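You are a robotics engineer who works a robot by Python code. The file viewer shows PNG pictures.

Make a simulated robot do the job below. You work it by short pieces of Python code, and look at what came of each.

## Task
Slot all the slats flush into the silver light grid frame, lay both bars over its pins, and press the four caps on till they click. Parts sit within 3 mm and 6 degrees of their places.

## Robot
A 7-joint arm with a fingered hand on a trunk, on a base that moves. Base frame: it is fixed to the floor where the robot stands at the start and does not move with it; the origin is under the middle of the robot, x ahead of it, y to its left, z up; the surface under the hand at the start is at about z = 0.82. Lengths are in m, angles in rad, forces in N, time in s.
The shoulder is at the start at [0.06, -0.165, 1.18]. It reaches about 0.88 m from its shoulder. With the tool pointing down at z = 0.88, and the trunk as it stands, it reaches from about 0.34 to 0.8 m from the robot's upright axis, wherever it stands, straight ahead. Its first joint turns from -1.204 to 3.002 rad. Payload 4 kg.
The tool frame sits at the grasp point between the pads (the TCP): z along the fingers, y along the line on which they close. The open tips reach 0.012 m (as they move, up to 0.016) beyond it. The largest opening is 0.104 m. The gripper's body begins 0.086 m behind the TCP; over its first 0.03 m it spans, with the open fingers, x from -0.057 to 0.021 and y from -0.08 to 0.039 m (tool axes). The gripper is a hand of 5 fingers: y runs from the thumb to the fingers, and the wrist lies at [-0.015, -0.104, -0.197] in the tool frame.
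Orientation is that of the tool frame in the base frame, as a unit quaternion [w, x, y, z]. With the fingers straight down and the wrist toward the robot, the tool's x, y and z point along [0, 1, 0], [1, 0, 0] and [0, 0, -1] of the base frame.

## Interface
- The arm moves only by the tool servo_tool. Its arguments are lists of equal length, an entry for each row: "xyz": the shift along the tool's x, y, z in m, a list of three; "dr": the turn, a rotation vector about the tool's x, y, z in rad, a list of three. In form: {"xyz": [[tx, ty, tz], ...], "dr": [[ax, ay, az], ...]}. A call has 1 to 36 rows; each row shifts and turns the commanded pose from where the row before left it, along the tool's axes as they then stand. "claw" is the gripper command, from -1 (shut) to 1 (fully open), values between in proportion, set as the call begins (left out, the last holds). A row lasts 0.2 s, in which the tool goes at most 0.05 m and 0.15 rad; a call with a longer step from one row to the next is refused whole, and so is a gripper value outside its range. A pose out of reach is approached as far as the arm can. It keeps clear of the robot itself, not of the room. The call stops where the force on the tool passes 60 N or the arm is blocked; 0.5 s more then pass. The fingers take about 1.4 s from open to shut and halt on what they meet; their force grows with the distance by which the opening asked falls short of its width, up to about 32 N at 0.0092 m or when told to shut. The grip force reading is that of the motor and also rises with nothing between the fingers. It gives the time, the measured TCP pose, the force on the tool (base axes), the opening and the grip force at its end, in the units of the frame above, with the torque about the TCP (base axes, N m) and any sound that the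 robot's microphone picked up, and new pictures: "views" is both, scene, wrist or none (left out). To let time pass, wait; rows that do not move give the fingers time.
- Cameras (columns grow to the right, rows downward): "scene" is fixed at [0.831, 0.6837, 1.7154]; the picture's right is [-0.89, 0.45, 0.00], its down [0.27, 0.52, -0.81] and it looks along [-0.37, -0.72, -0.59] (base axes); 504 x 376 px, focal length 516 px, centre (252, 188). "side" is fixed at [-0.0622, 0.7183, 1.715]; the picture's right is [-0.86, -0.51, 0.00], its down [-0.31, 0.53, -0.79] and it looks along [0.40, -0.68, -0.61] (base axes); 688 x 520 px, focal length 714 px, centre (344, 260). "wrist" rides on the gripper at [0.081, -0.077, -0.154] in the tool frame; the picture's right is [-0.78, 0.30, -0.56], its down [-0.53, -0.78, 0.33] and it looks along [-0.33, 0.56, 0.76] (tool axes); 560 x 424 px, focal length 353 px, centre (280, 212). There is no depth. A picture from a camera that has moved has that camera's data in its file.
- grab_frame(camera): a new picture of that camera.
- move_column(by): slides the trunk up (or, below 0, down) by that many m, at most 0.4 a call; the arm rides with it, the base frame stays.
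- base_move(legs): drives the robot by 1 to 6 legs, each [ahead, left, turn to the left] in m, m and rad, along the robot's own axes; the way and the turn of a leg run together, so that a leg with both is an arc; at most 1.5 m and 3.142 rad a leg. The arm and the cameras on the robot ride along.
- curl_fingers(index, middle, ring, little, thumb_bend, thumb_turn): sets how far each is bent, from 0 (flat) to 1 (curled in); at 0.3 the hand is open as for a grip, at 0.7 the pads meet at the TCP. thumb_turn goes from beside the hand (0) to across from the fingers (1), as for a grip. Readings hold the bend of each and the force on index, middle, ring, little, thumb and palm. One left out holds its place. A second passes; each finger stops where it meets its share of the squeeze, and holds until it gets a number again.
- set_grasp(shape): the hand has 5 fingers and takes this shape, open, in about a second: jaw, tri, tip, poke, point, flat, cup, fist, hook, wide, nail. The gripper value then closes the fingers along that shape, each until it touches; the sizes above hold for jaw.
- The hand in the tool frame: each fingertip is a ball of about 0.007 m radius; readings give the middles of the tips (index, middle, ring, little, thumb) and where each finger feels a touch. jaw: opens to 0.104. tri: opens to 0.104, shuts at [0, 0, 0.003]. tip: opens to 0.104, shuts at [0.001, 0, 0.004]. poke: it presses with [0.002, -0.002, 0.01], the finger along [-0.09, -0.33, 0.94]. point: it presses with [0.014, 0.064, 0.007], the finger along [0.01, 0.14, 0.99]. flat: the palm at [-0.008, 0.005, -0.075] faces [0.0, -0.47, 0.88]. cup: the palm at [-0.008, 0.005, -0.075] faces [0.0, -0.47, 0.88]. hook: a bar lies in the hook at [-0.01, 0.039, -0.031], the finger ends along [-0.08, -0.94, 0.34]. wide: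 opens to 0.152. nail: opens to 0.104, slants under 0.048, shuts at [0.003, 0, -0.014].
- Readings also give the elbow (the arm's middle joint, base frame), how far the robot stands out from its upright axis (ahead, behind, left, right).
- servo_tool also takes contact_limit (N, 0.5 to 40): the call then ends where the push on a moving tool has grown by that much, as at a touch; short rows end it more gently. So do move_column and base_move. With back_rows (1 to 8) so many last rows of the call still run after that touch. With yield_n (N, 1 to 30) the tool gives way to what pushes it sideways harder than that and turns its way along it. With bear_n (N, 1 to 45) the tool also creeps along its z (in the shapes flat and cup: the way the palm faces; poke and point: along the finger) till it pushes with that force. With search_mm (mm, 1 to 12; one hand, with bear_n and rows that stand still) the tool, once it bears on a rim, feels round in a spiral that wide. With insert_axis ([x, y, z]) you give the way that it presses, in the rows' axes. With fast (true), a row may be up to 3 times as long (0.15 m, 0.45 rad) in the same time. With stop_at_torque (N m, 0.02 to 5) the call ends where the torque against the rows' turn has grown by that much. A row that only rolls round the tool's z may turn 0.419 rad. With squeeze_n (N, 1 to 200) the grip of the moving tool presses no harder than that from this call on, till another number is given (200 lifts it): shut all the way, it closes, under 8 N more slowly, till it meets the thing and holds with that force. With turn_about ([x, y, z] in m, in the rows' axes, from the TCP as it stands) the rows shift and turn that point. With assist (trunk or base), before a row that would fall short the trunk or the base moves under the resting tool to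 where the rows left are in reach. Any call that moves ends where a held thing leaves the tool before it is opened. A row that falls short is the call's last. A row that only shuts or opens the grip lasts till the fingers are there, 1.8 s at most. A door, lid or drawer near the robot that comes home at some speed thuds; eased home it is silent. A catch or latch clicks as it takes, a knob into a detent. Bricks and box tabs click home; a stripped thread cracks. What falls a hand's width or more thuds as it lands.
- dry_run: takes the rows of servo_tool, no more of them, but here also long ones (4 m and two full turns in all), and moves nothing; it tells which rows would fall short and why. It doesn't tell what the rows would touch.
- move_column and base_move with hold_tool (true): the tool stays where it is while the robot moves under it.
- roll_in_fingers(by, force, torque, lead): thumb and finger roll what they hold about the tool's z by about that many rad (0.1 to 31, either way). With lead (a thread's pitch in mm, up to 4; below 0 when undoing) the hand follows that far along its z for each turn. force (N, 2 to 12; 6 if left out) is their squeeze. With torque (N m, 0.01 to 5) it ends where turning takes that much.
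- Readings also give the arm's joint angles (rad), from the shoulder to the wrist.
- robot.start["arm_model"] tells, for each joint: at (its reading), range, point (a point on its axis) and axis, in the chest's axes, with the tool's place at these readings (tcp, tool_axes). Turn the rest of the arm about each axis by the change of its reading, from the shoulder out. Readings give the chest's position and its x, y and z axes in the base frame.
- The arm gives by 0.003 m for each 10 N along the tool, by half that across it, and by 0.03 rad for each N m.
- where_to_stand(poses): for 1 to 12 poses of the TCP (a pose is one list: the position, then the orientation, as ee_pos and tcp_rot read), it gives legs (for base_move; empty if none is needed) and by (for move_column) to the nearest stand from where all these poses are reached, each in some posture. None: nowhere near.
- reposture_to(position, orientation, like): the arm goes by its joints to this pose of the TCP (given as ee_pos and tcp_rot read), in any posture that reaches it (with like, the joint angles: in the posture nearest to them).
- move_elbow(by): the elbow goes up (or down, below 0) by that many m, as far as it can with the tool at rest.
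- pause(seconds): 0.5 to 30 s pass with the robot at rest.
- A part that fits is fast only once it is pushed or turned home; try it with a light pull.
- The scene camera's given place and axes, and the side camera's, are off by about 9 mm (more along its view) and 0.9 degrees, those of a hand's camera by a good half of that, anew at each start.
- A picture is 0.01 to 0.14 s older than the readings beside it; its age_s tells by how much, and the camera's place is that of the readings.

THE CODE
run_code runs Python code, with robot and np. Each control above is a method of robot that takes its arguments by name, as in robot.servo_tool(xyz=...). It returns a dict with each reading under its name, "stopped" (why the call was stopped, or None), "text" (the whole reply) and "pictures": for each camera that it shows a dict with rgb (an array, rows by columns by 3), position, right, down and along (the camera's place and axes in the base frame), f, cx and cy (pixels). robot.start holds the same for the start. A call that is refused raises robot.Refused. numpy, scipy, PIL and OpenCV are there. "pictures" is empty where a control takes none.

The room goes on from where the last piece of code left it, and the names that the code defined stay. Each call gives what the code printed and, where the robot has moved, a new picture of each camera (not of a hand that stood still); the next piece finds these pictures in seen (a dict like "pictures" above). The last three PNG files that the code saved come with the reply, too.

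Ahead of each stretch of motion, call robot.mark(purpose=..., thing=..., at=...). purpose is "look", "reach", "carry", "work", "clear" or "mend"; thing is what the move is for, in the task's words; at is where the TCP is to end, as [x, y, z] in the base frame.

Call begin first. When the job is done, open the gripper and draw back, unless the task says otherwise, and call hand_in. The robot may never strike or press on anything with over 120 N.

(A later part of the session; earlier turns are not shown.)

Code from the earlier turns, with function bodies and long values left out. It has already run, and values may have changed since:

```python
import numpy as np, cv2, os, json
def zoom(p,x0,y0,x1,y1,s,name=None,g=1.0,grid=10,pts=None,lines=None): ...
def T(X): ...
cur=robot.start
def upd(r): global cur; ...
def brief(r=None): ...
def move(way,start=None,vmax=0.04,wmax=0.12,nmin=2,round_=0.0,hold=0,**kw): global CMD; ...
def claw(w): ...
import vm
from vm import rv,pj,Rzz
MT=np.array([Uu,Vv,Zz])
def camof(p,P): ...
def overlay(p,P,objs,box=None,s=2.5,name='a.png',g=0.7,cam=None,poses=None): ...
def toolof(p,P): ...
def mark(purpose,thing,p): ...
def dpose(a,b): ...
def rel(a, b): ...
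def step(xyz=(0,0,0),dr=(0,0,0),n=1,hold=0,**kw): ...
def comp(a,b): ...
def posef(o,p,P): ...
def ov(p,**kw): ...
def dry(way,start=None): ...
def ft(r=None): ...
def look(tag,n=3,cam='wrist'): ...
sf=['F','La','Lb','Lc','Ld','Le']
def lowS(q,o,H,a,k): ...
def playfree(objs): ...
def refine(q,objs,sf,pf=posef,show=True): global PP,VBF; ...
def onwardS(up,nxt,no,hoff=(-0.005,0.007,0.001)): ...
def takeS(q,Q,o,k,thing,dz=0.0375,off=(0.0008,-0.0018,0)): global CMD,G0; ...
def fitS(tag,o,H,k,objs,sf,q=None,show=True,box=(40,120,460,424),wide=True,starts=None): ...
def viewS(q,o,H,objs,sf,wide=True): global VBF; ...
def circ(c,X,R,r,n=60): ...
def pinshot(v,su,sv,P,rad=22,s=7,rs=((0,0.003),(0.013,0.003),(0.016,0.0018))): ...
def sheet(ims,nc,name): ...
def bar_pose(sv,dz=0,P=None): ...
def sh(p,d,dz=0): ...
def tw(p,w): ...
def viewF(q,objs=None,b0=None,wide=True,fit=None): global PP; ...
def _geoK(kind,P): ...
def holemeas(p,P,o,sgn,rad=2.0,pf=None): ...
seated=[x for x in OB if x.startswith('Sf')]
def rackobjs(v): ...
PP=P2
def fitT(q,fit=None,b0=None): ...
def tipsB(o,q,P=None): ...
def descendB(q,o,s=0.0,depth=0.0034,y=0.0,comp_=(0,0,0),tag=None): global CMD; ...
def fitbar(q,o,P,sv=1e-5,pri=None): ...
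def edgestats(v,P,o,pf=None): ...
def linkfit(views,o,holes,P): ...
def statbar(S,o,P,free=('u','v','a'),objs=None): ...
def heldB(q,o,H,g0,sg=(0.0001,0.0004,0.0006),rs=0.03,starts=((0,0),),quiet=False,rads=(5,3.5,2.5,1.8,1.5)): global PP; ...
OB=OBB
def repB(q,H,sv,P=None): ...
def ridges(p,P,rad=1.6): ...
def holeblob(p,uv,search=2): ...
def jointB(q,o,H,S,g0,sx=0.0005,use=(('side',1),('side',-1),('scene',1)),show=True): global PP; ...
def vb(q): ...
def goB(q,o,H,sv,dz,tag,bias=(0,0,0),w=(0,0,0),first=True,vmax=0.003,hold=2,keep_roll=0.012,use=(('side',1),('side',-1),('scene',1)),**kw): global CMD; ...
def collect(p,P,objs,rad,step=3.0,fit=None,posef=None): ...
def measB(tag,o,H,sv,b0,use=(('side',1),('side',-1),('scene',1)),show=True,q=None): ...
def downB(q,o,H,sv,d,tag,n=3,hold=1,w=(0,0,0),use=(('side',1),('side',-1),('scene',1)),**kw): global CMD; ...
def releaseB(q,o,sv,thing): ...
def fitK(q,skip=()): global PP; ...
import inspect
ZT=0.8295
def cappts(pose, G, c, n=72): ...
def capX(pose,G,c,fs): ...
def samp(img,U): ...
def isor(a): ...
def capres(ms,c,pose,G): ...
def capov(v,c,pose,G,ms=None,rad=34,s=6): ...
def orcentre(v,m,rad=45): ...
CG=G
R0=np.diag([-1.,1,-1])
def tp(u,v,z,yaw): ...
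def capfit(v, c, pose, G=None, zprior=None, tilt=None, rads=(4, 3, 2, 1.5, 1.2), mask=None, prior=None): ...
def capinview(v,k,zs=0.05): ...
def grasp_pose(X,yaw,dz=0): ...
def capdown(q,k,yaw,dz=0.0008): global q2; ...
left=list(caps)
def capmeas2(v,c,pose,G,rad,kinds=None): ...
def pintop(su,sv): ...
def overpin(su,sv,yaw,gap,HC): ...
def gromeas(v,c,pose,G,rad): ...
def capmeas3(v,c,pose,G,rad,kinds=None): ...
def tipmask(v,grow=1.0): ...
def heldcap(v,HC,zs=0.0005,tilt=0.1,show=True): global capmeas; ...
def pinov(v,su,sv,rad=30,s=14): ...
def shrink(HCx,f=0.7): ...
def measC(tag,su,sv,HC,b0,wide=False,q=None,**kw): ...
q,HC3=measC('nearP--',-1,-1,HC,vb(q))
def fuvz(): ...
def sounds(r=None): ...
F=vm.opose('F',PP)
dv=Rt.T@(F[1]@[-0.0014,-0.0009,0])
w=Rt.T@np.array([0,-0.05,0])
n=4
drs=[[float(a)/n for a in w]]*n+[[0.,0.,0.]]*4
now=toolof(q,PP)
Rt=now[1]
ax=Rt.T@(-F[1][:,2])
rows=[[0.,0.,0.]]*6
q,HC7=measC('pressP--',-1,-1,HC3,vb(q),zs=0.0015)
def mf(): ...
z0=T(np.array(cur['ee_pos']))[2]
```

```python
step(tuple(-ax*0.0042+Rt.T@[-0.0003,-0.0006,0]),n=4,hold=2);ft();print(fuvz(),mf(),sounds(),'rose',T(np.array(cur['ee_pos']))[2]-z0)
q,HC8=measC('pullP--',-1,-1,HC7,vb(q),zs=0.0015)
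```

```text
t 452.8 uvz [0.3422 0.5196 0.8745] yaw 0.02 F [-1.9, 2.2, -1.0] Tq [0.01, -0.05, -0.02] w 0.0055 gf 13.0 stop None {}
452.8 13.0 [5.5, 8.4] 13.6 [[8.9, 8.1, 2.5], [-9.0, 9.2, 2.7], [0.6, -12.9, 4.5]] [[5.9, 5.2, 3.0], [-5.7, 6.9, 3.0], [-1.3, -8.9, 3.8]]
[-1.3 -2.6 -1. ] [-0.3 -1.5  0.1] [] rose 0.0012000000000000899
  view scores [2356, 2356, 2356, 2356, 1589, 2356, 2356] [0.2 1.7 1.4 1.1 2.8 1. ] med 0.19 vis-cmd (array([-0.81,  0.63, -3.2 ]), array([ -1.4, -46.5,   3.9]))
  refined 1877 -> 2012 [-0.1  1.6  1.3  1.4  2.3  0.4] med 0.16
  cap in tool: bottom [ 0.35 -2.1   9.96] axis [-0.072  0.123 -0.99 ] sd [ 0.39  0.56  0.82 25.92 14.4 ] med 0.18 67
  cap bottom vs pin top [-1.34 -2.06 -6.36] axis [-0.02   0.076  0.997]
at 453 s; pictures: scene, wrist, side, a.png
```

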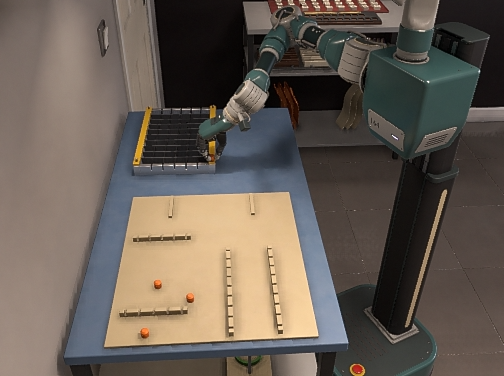

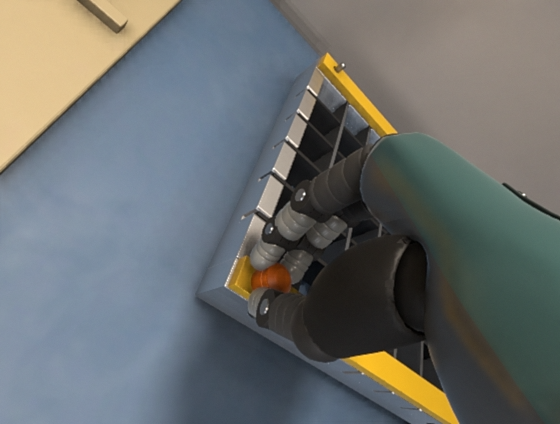

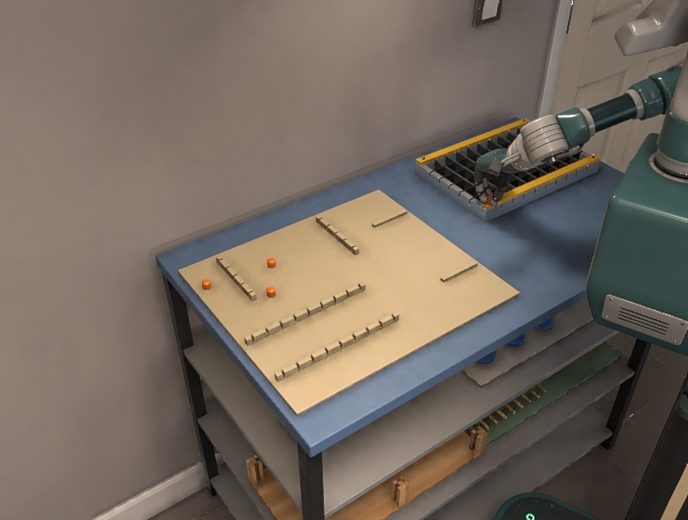

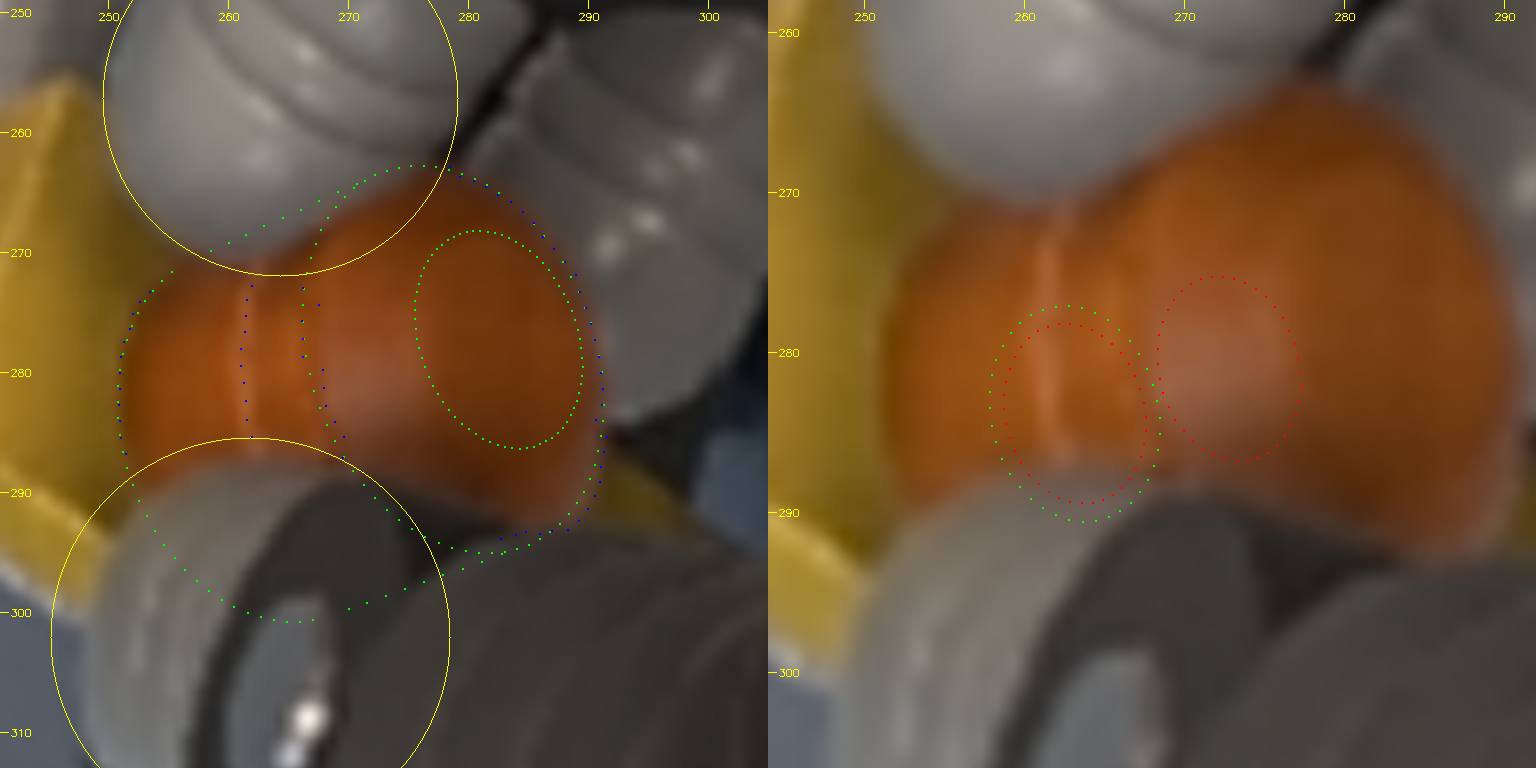

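```python
step(tuple(-ax*0.0024),n=2,hold=2);ft();print(fuvz(),mf(),sounds(),'rose',T(np.array(cur['ee_pos']))[2]-z0)
qq=look('pull2P--');sheet([zoom(q,235,245,305,315,10,None,0.8),zoom(qq,235,245,305,315,10,None,0.8)],2,'a.png')
```

```text
t 453.7 uvz [0.3411 0.5207 0.8768] yaw -0.14 F [-1.3, -1.1, -3.8] Tq [0.0, -0.03, -0.01] w 0.005 gf 13.3 stop None {}
453.7 13.3 [5.7, 9.0] 12.7 [[8.9, 8.1, 2.5], [-8.3, 11.5, 3.7], [0.6, -12.9, 4.5]] [[5.8, 5.8, 4.3], [-5.5, 7.6, 4.1], [-1.2, -7.9, 4.1]]
[ 1.5 -0.8 -3.8] [ 0.7 -0.5 -3.2] [] rose 0.0035000000000000586
at 454 s; pictures: scene, wrist, side, a.png
```

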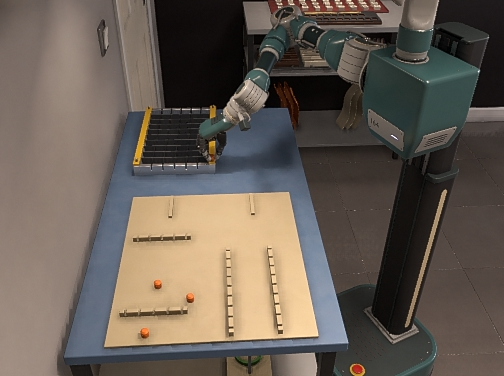

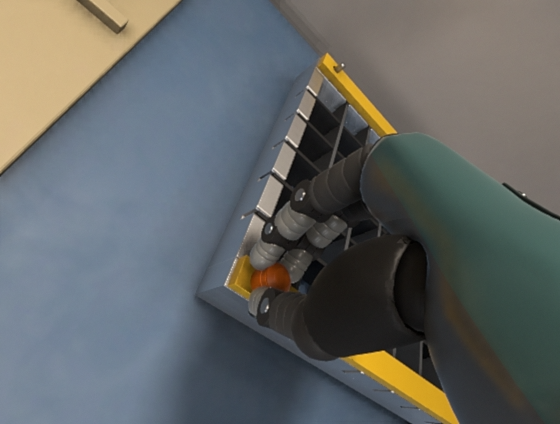

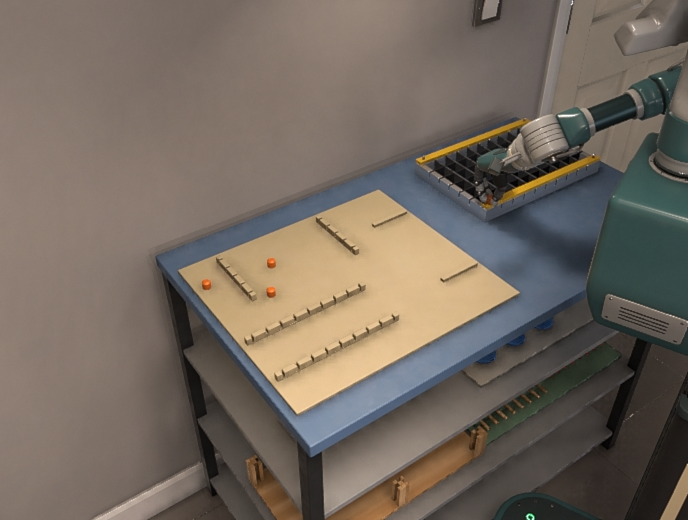

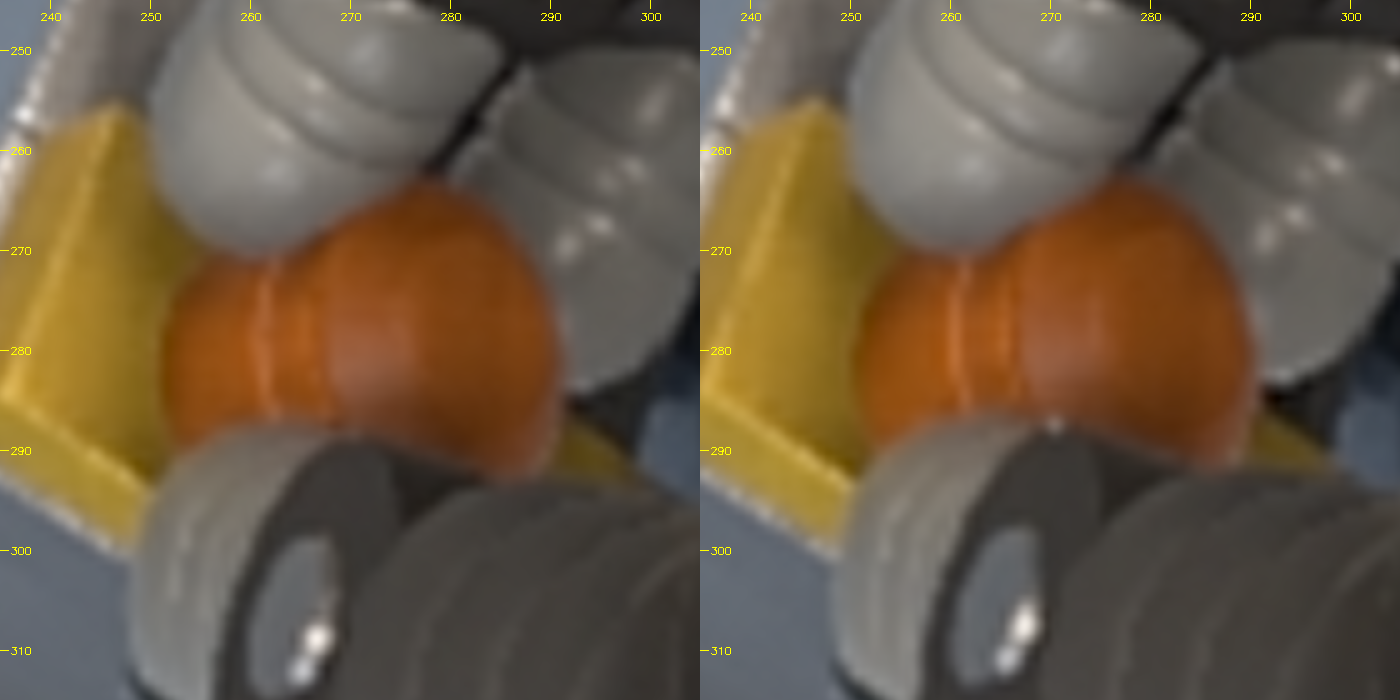

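```python
def seatcheck(q,su,sv,s=12):
    c=camof(q,PP);F=vm.opose('F',PP);p0=(F[0]+F[1]@[su*PP['pu'],sv*PP['pv'],0.0076],F[1])
    def pr(P):
        d=F[1].T@(P[0]-p0[0]);return [d[0]/0.0002,d[1]/0.0002]
    mk,_=tipmask(q)
    r=capfit(q,c,p0,rads=(3,2,1.5,1.2),prior=pr,mask=mk);d=F[1].T@(r[0][0]-p0[0]);print('  cap',su,sv,'vs seat on bar',np.round(d*1000,2),np.round(r[2][:3],2),'med %.2f'%r[3],len(r[1]))
    return capov(q,c,p0,CG,r[1],28,s)
def releaseC(q,su,sv,thing,yaw):
    now=toolof(q,PP);up=(now[0]+[0,0,0.04],Rzz(np.radians(yaw))@R0);mark('clear',thing,up[0])
    step(claw=claw(0.027));ft();print(fuvz(),sounds())
    move([(now[0]+[0,0,0.018],now[1]),up],start=now,vmax=0.02,round_=0.4)
    q2=look('left%d%d'%(su,sv));q2['tops']=True;viewF(q2,objs=OB,b0=(0,0.001,0.002,0,0.002,0),wide=True,fit=sf+seated+['B1' if sv<0 else 'B0']);refine(q2,OB,sf,show=False)
    a=seatcheck(q2,su,sv);sheet([a],1,'a.png');return q2
for j in range(6): PP[f"{qq['tag']}.{j}"]=0.0
q=releaseC(qq,-1,-1,'first cap',0)
```

```text
t 455.2 uvz [0.3401 0.5207 0.8769] yaw 0.18 F [0.6, -0.9, 0.0] Tq [-0.01, -0.01, 0.03] w 0.0272 gf 0.1 stop None {}
455.2 0.1 [0.0, 0.0] 0.1 [[8.9, 19.9, 4.2], [-8.7, 21.4, 4.1], [0.1, -22.2, 3.6]] 
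[0.6 0.9 0. ] []
t 456.6 uvz [0.3401 0.5204 0.9161] yaw 0.19 F [-1.4, 0.3, 0.1] Tq [-0.01, 0.0, -0.05] w 0.0276 gf 0.2 stop None {}
  view scores [2510, 2510, 2510, 2510, 2510, 2510, 2510, 1312, 2510, 2507, 2498, 2510, 2510] [-0.2  0.2  0.7  1.5  3.2  2.5] med 0.21 vis-cmd (array([-1.51,  0.28,  2.71]), array([ 5.9, -2.5,  5.1]))
  refined 2051 -> 2120 [-0.2  0.   0.7  1.7  3.2  2.4] med 0.18
  cap -1 -1 vs seat on bar [-0.09 -0.03  0.27] [0.15 0.15 0.43] med 0.22 52
at 457 s; pictures: scene, wrist, side, a.png
```

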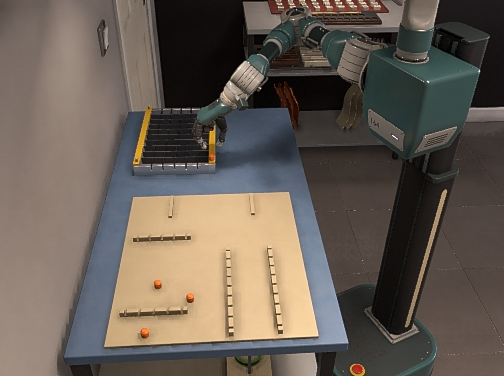

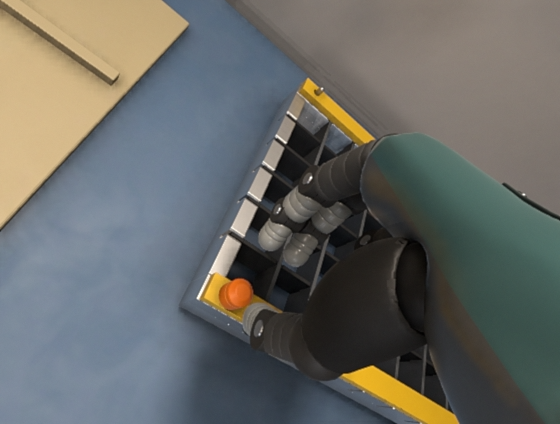

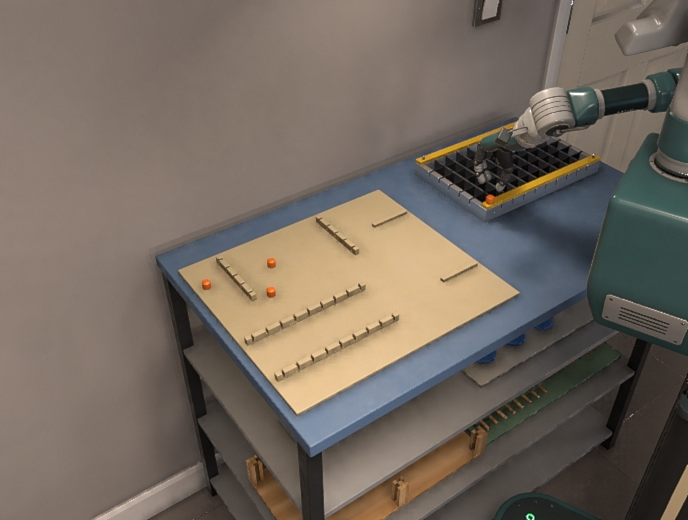

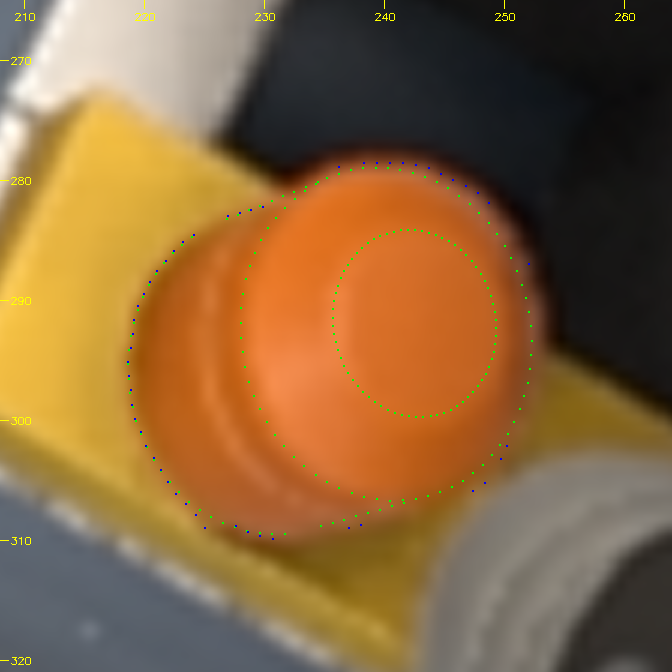

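```python
PP['C2.u'],PP['C2.v']=-0.1270,0.6413
def tocap(q,k,yaw,thing,via=()):
    now=toolof(q,PP);X=[PP[k+'.u'],PP[k+'.v'],ZT];hov=grasp_pose(X,yaw,0.036)
    dirn=now[0]-hov[0];dirn[2]=0;dirn/=np.linalg.norm(dirn)
    way=list(via)+[(hov[0]+dirn*0.07+[0,0,0.035],hov[1]),hov];d=dry(way,now);print(d);assert d.startswith('every')
    mark('reach',thing,grasp_pose(X,yaw)[0]);move(way,start=now,vmax=0.045,round_=0.8)
    q=look('hov'+k);ims=[]
    for kk in left:
        r=capinview(q,kk)
        if r and len(r[1])>40:
            print('  ',kk,np.round(r[0][0],4),np.round(rel(toolof(q,PP),r[0])[0]*1000,2),np.round(r[2][:3],2),round(r[3],2),len(r[1]));ims.append(capov(q,camof(q,PP),r[0],CG,r[1],28,8))
    sheet(ims,len(ims),'a.png');return q
q=tocap(q,'C2',10,'second cap')
```

```text
every row is in reach
t 459.6 uvz [-0.1266  0.6414  0.8757] yaw 9.79 F [-0.1, 0.3, 0.0] Tq [-0.01, 0.02, 0.01] w 0.0276 gf 0.1 stop None {}
   C0 [-0.2604  0.657   0.8319] [130.2   38.83  44.61] [0.22 0.31 0.56] 0.1 90
   C1 [-0.1713  0.5679  0.8309] [ 57.52 -64.14  46.77] [0.08 0.05 0.56] 0.13 90
   C2 [-0.1271  0.6423  0.8315] [ 1.27  1.75 46.05] [0.23 0.31 0.67] 0.09 90
at 460 s; pictures: scene, wrist, side, a.png
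```

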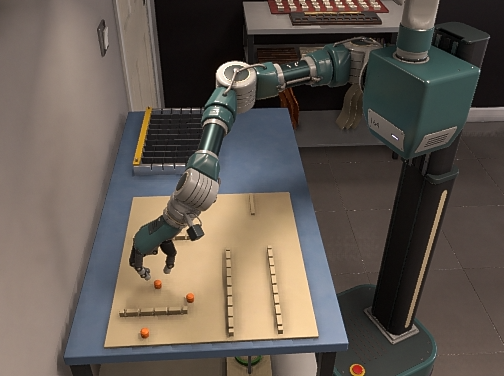

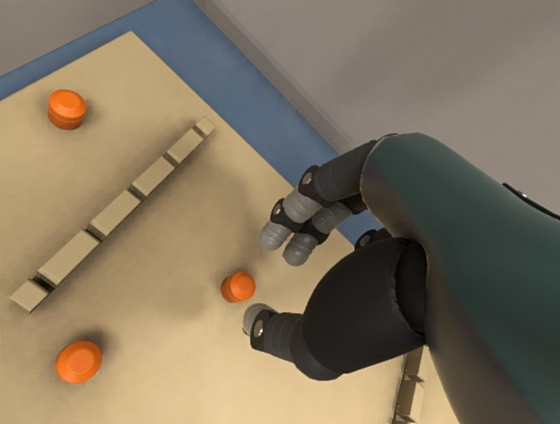

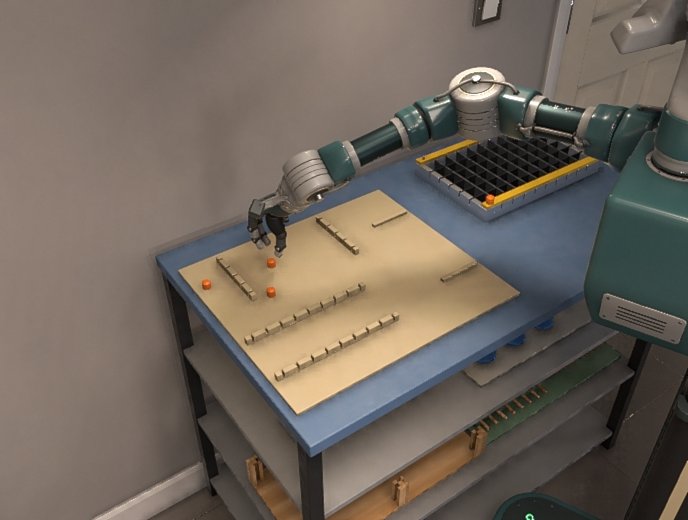

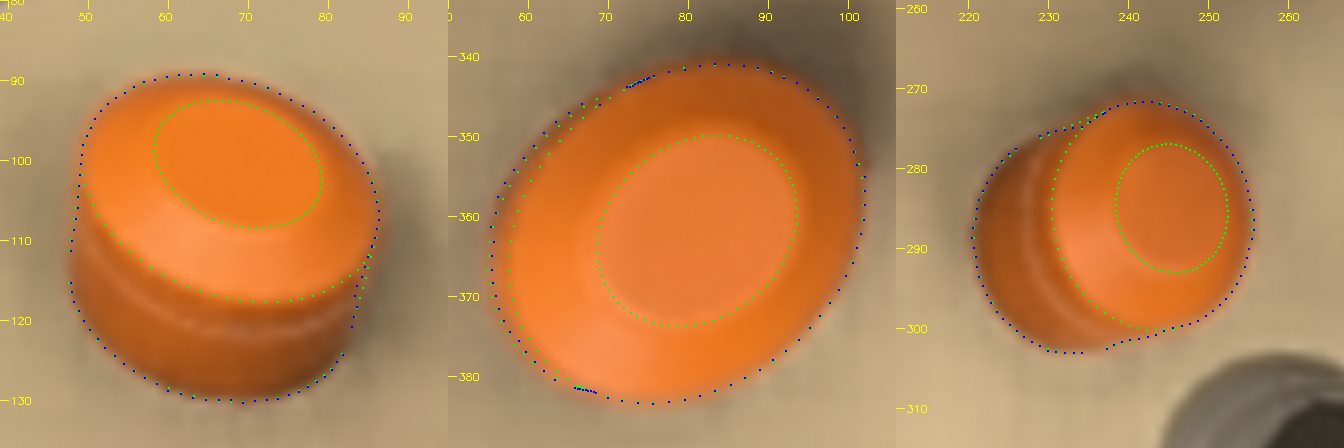

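```python
def trayh(v,k):
    n=toolof(v,PP);zs=[];ws=[];own=None
    for kk in left:
        r=capinview(v,kk)
        if r and len(r[1])>60:
            if kk==k: own=r
            else: zs.append(r[0][0][2])
    zt=np.mean(zs) if zs else own[0][0][2]-0.002
    c=camof(v,PP);r=capfit(v,c,(own[0][0]+(own[0][0]-c[0])*(zt-own[0][0][2])/(own[0][0][2]-c[0][2]),np.eye(3)),zprior=(zt,0.0001),rads=(2,1.5,1.2))
    h=rel(n,r[0]);print('  tray',np.round(zs,4),'own',round(own[0][0][2],4),'cap bottom in tool',np.round(h[0]*1000,2));return h,r
def capdown2(q,k,yaw,dz):
    now=toolof(q,PP);r=capinview(q,k);g=grasp_pose(r[0][0],yaw,dz);print('  step',dpose(g,now))
    move([(np.r_[g[0][:2],g[0][2]+0.012],g[1]),g],start=now,vmax=0.012,round_=0.5,contact_limit=5)
    q2=look('in'+k);h,r=trayh(q2,k);return q2,h
def capclose(k):
    step(claw=-1,squeeze_n=13,hold=2);ft();print(fuvz())
    return look('grip'+k)
q2,h=capdown2(q,'C2',10,-0.0008)
if 0.0112<h[0][2]<0.0137 and abs(h[0][0]+0.0004)<0.002 and abs(h[0][1]-0.0005)<0.0025:
    q5=capclose('C2');HCa=(np.array([-0.0005,0,h[0][2]]),h[1]);HC1,a1=heldcap(q5,HCa);sheet([a1],1,'a.png')
```

```text
step (array([ -1.44,   0.21, -34.07]), array([5.1, 7.3, 3.7]))
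t 461.6 uvz [-0.1278  0.6406  0.8428] yaw 9.79 F [0.6, -0.4, 0.5] Tq [0.05, 0.02, 0.0] w 0.0276 gf 0.0 stop None {}
  tray [0.8322 0.832 ] own 0.8316 cap bottom in tool [ 0.16  0.97 12.08]
t 463.3 uvz [-0.1273  0.6399  0.8433] yaw 9.88 F [0.3, 0.4, 0.4] Tq [-0.03, -0.03, -0.04] w 0.0069 gf 8.8 stop None {}
463.3 8.8 [3.1, 4.7] 8.6 [[8.4, 9.9, 4.4], [-8.5, 12.0, 3.8], [-0.2, -12.8, 2.7]] [[5.3, 7.4, 4.7], [-6.3, 8.2, 4.5], [-0.1, -7.5, 3.3]]
[-0.5  0.1  0.4]
  cap in tool: bottom [ 0.05  0.2  12.33] axis [ 0.005  0.082 -0.997] sd [ 0.22  0.3   0.42 16.27 13.73] med 0.13 70
at 463 s; pictures: scene, wrist, side, a.png
```

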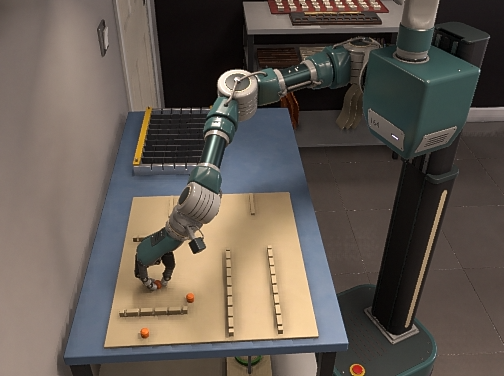

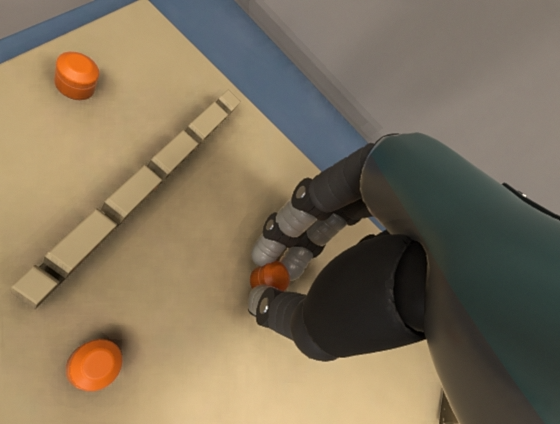

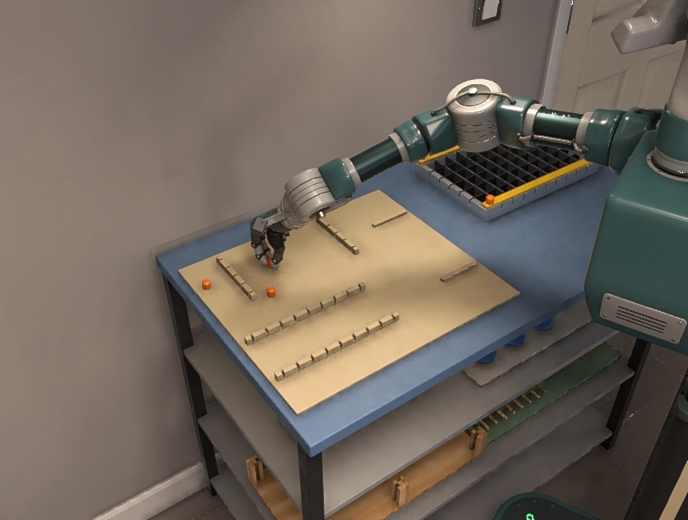

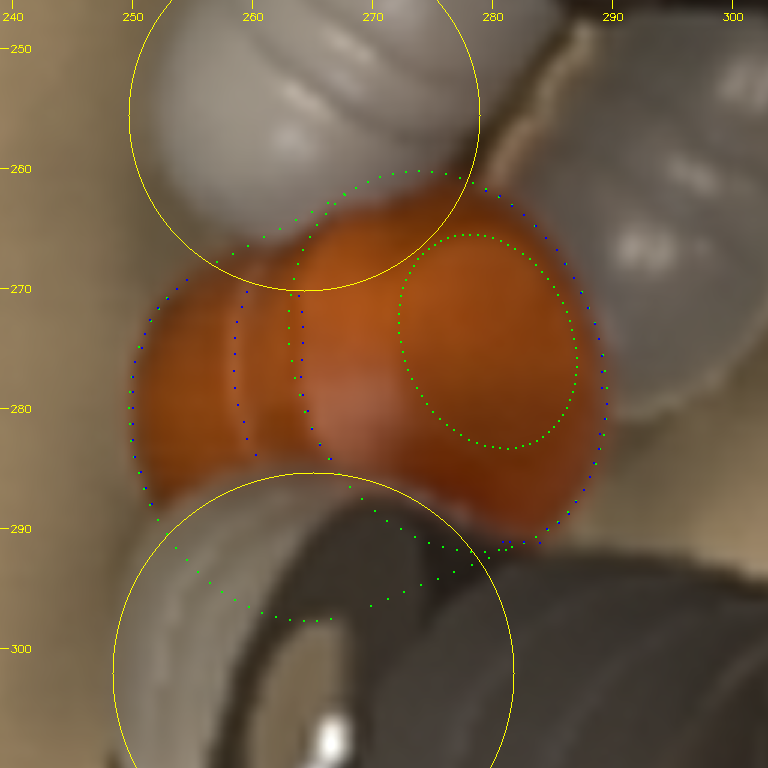

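```python
_tipmask=tipmask
def tipmask2(v,grow=1.0):
    mk,cc=_tipmask(v,grow);ty=cc[1][0][1]
    return (lambda u: mk(u) and not(u[0]>256 and u[0]<292 and u[1]>ty-15.5+max(0,u[0]-275)*0.15)),cc
tipmask=tipmask2
HC1,a1=heldcap(q5,HCa)
HC=(HC1[0],HCa[1])
def carrycap(q5,k,su,sv,yaw,HC,thing,via):
    n5=toolof(q5,PP);hv=overpin(su,sv,yaw,0.018,HC);dirn=via[-1][0]-hv[0];dirn[2]=0;dirn/=np.linalg.norm(dirn)
    way=[(n5[0]+[0,0,0.03],n5[1])]+list(via)+[(hv[0]+dirn*0.035+[0,0,0.018],hv[1]),hv];d=dry(way,n5);print(d);assert d.startswith('every')
    mark('carry',thing,overpin(su,sv,yaw,-0.009,HC)[0]);move(way,start=n5,vmax=0.045,round_=0.7);ft();left.remove(k)
n5=toolof(q5,PP)
carrycap(q5,'C2',1,1,-35,HC,'second cap',[tp(n5[0][0]+0.06,n5[0][1]+0.005,0.915,7)])
q,HC2=measC('hovP++',1,1,HC,(0,0.001,0.002,0,0.002,0),wide=True)
ov(q,objs=OB,box=(0,60,470,424),s=2.4,name='b.png')
```

```text
cap in tool: bottom [ 0.06  0.21 12.33] axis [ 0.002  0.079 -0.997] sd [ 0.22  0.3   0.42 17.86 16.14] med 0.12 63
every row is in reach
t 468.6 uvz [0.6738 0.7445 0.9043] yaw -34.60 F [0.5, 0.6, -0.2] Tq [0.0, 0.01, 0.0] w 0.0078 gf 13.1 stop None {}
468.6 13.1 [7.0, 10.4] 12.3 [[8.5, 9.7, 3.0], [-8.6, 12.7, 3.8], [-0.2, -12.8, 2.7]] [[4.3, 6.5, 3.9], [-5.9, 8.0, 4.1], [-0.2, -7.3, 2.5]]
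  view scores [1138, 908, 618, 618, 1138, 1138, 612, 713, 250, 507, 650, 1138, 612] [ -0.3   1.7   2.1 -11.7   2.8   0.5] med 0.28 vis-cmd (array([-0.86,  5.35,  1.09]), array([-12.7,  -2.5,   6.2]))
  refined 1138 -> 1214 [-0.3 -0.5  1.5 -2.6  0.7  1.2] med 0.36
  cap in tool: bottom [ 0.02  0.3  12.22] axis [-0.017  0.039 -0.999] sd [ 0.23  0.35  0.44 24.72 16.57] med 0.15 62
  cap bottom vs pin top [-0.44  4.56 18.94] axis [0.032 0.018 0.999]
at 469 s; pictures: scene, wrist, side, a.png, b.png
```

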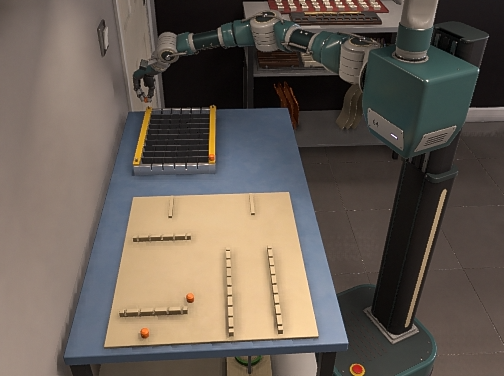

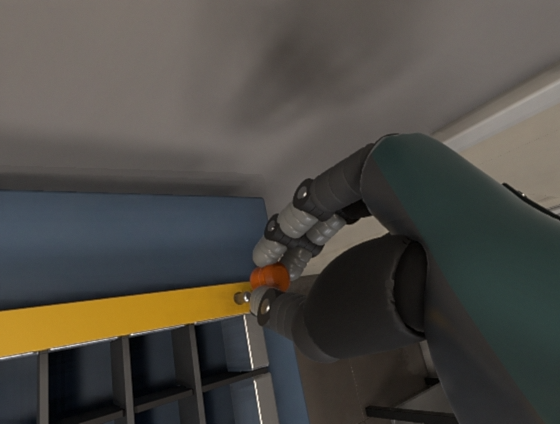

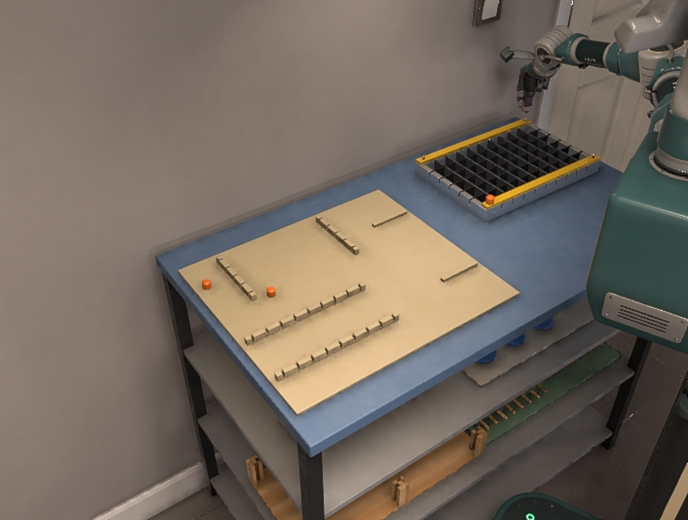

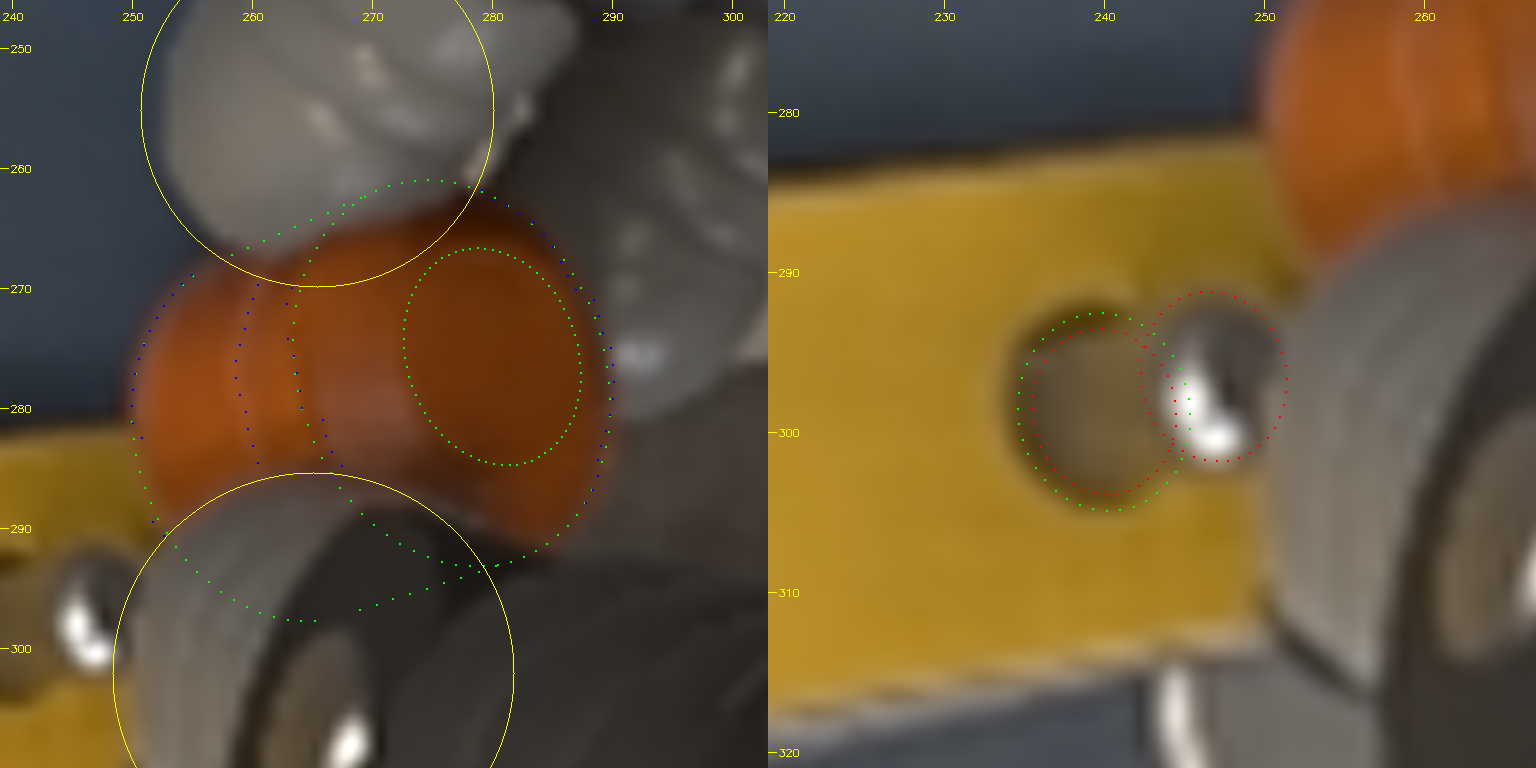

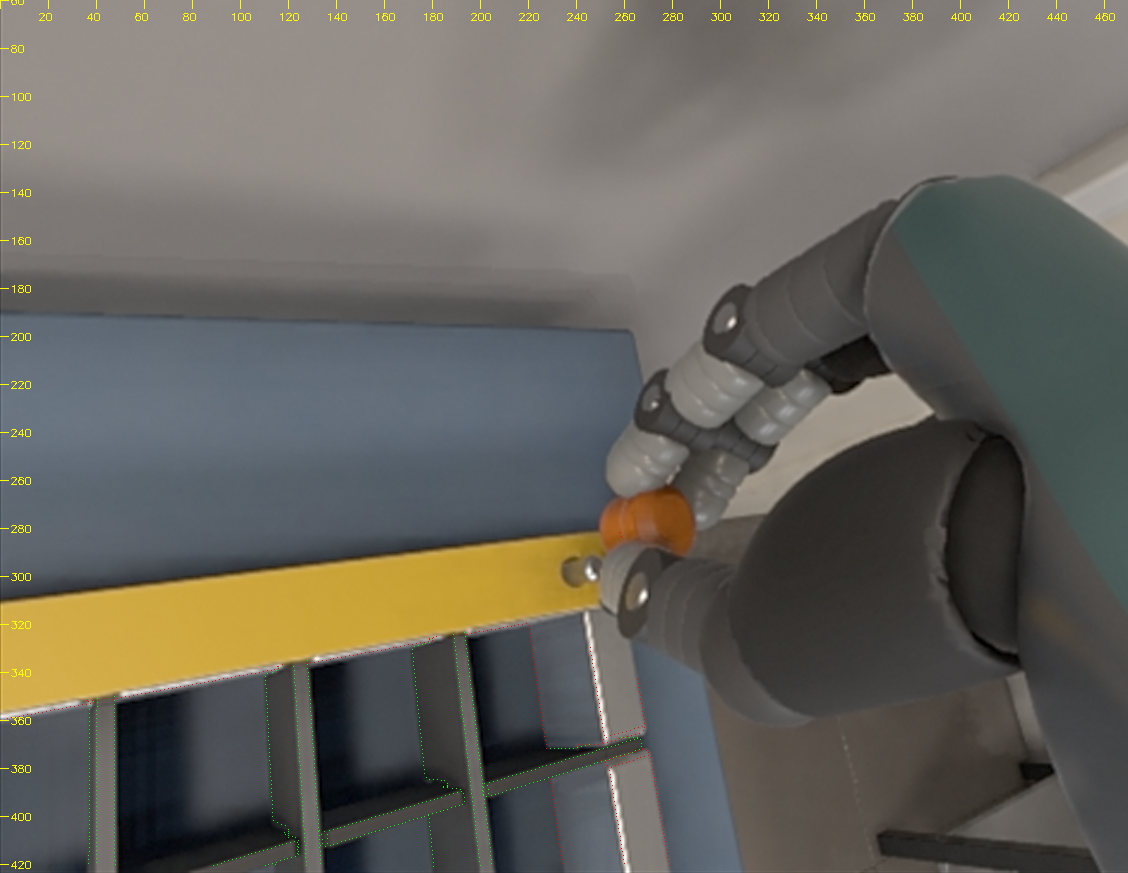

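```python
print(dpose(vm.opose('B0',PP),bar_pose(1)),dpose(vm.opose('B1',PP),bar_pose(-1)))
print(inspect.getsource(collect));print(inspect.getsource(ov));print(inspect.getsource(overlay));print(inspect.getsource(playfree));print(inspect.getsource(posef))
import inspect as I
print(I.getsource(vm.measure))
```

```text
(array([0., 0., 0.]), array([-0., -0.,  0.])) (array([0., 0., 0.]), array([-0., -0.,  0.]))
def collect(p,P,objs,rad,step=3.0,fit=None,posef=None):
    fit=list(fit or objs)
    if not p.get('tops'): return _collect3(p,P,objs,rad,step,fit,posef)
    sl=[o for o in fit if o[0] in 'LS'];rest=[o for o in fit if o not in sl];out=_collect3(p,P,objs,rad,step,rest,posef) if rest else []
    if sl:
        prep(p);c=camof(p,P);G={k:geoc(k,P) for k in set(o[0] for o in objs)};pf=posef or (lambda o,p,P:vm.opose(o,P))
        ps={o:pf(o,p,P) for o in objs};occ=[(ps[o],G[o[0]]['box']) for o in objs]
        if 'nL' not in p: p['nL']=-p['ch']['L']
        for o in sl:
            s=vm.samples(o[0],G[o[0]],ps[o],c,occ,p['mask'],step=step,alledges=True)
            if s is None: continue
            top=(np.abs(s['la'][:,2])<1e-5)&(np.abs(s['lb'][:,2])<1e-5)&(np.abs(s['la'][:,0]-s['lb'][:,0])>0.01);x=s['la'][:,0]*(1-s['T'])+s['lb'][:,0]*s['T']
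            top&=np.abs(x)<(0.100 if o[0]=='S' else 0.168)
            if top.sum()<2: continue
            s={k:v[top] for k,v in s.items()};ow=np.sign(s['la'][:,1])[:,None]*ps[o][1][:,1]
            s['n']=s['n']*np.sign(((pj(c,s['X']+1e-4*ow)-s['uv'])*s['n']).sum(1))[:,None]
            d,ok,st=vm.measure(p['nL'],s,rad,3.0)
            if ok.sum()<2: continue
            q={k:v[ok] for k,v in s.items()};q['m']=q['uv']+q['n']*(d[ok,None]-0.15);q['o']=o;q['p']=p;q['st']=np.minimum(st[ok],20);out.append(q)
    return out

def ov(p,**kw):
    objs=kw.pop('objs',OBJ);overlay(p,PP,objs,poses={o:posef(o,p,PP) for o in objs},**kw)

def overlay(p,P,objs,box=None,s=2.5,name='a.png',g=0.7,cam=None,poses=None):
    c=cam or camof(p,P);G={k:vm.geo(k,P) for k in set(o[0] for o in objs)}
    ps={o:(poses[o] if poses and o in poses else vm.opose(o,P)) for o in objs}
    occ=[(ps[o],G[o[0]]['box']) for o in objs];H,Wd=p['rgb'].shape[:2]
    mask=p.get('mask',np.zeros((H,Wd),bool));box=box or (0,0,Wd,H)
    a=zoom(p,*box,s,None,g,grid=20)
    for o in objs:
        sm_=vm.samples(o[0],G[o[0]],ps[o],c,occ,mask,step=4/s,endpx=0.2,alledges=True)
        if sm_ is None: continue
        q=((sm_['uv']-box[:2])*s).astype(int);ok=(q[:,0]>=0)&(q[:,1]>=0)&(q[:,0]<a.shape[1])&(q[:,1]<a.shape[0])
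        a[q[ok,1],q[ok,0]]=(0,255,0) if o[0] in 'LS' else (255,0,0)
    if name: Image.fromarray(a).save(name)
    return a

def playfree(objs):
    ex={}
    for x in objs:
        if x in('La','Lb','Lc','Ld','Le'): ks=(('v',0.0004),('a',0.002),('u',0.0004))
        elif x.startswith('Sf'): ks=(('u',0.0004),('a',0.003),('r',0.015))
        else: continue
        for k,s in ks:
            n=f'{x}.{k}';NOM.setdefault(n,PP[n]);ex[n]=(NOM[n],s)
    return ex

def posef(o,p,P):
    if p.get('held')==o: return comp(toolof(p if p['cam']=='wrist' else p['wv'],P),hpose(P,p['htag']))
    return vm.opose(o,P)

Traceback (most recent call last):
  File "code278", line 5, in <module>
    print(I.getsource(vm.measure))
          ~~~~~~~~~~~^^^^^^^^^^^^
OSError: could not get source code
at 469 s; pictures: none, as the robot has not moved
```

```python
def debias(HCx,f=0.8,b=(0.0,0.055)):
    ax=HCx[1][:,2];a2=np.r_[(ax[:2]-np.array(b))*f,-1.];a2/=np.linalg.norm(a2);R=rv(np.cross(ax,a2))@HCx[1]
    mid=HCx[0]+ax*0.004;return (mid-a2*0.004,R)
def nearpin(q,su,sv,yaw,HCs,gap=0.003,gain=0.85):
    now=toolof(q,PP);tg=overpin(su,sv,yaw,gap,HCs);b0=comp(now,HCs)[0];b1=comp(tg,HCs)[0];e=(b1-b0)*[1-gain,1-gain,0];tg=(tg[0]-e,tg[1]);print('  step',dpose(tg,now))
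    move([(tg[0]+[0,0,0.006],tg[1]),tg],start=now,vmax=0.008,wmax=0.04,round_=0.5,contact_limit=4);ft()
HCs=debias(HC2);print(HCs)
nearpin(q,1,1,-35,HCs)
q,HC3=measC('nearP++',1,1,HC,vb(q))
```

```text
(array([4.70973009e-06, 5.03338904e-04, 1.22233107e-02]), array([[-0.98527279, -0.17046051, -0.01344418],
       [-0.17029115,  0.98530962, -0.01287909],
       [ 0.01544205, -0.01039999, -0.99982668]]))
  step (array([  0.25,  -3.73, -15.94]), array([-22.6,  -0.4,  -6.9]))
t 470.1 uvz [0.6746 0.7401 0.8848] yaw -35.44 F [-0.3, 0.2, 0.7] Tq [0.03, 0.0, -0.01] w 0.0078 gf 12.7 stop None {}
470.1 12.7 [6.9, 10.2] 12.2 [[8.5, 9.7, 3.0], [-8.6, 12.7, 3.8], [-0.2, -12.8, 2.7]] [[4.4, 6.5, 3.8], [-6.0, 7.7, 3.5], [-0.7, -6.9, 3.4]]
  view scores [801, 801, 325, 512, 493, 801, 564] [ 0.7 -0.6  3.4 -2.8  2.5  5.3] med 0.43 vis-cmd (array([ 0.44, -0.97, -1.8 ]), array([-2.8,  4.9, -2.4]))
  refined 801 -> 794 [ 0.6 -0.1  3.3 -2.9  1.8  4.9] med 0.45
  cap in tool: bottom [-0.09 -0.03 12.08] axis [-0.003  0.076 -0.997] sd [ 0.29  0.36  0.44 27.02 22.37] med 0.20 56
  cap bottom vs pin top [ 0.14 -0.41  1.27] axis [0.047 0.082 0.996]
at 470 s; pictures: scene, wrist, side, a.png
```

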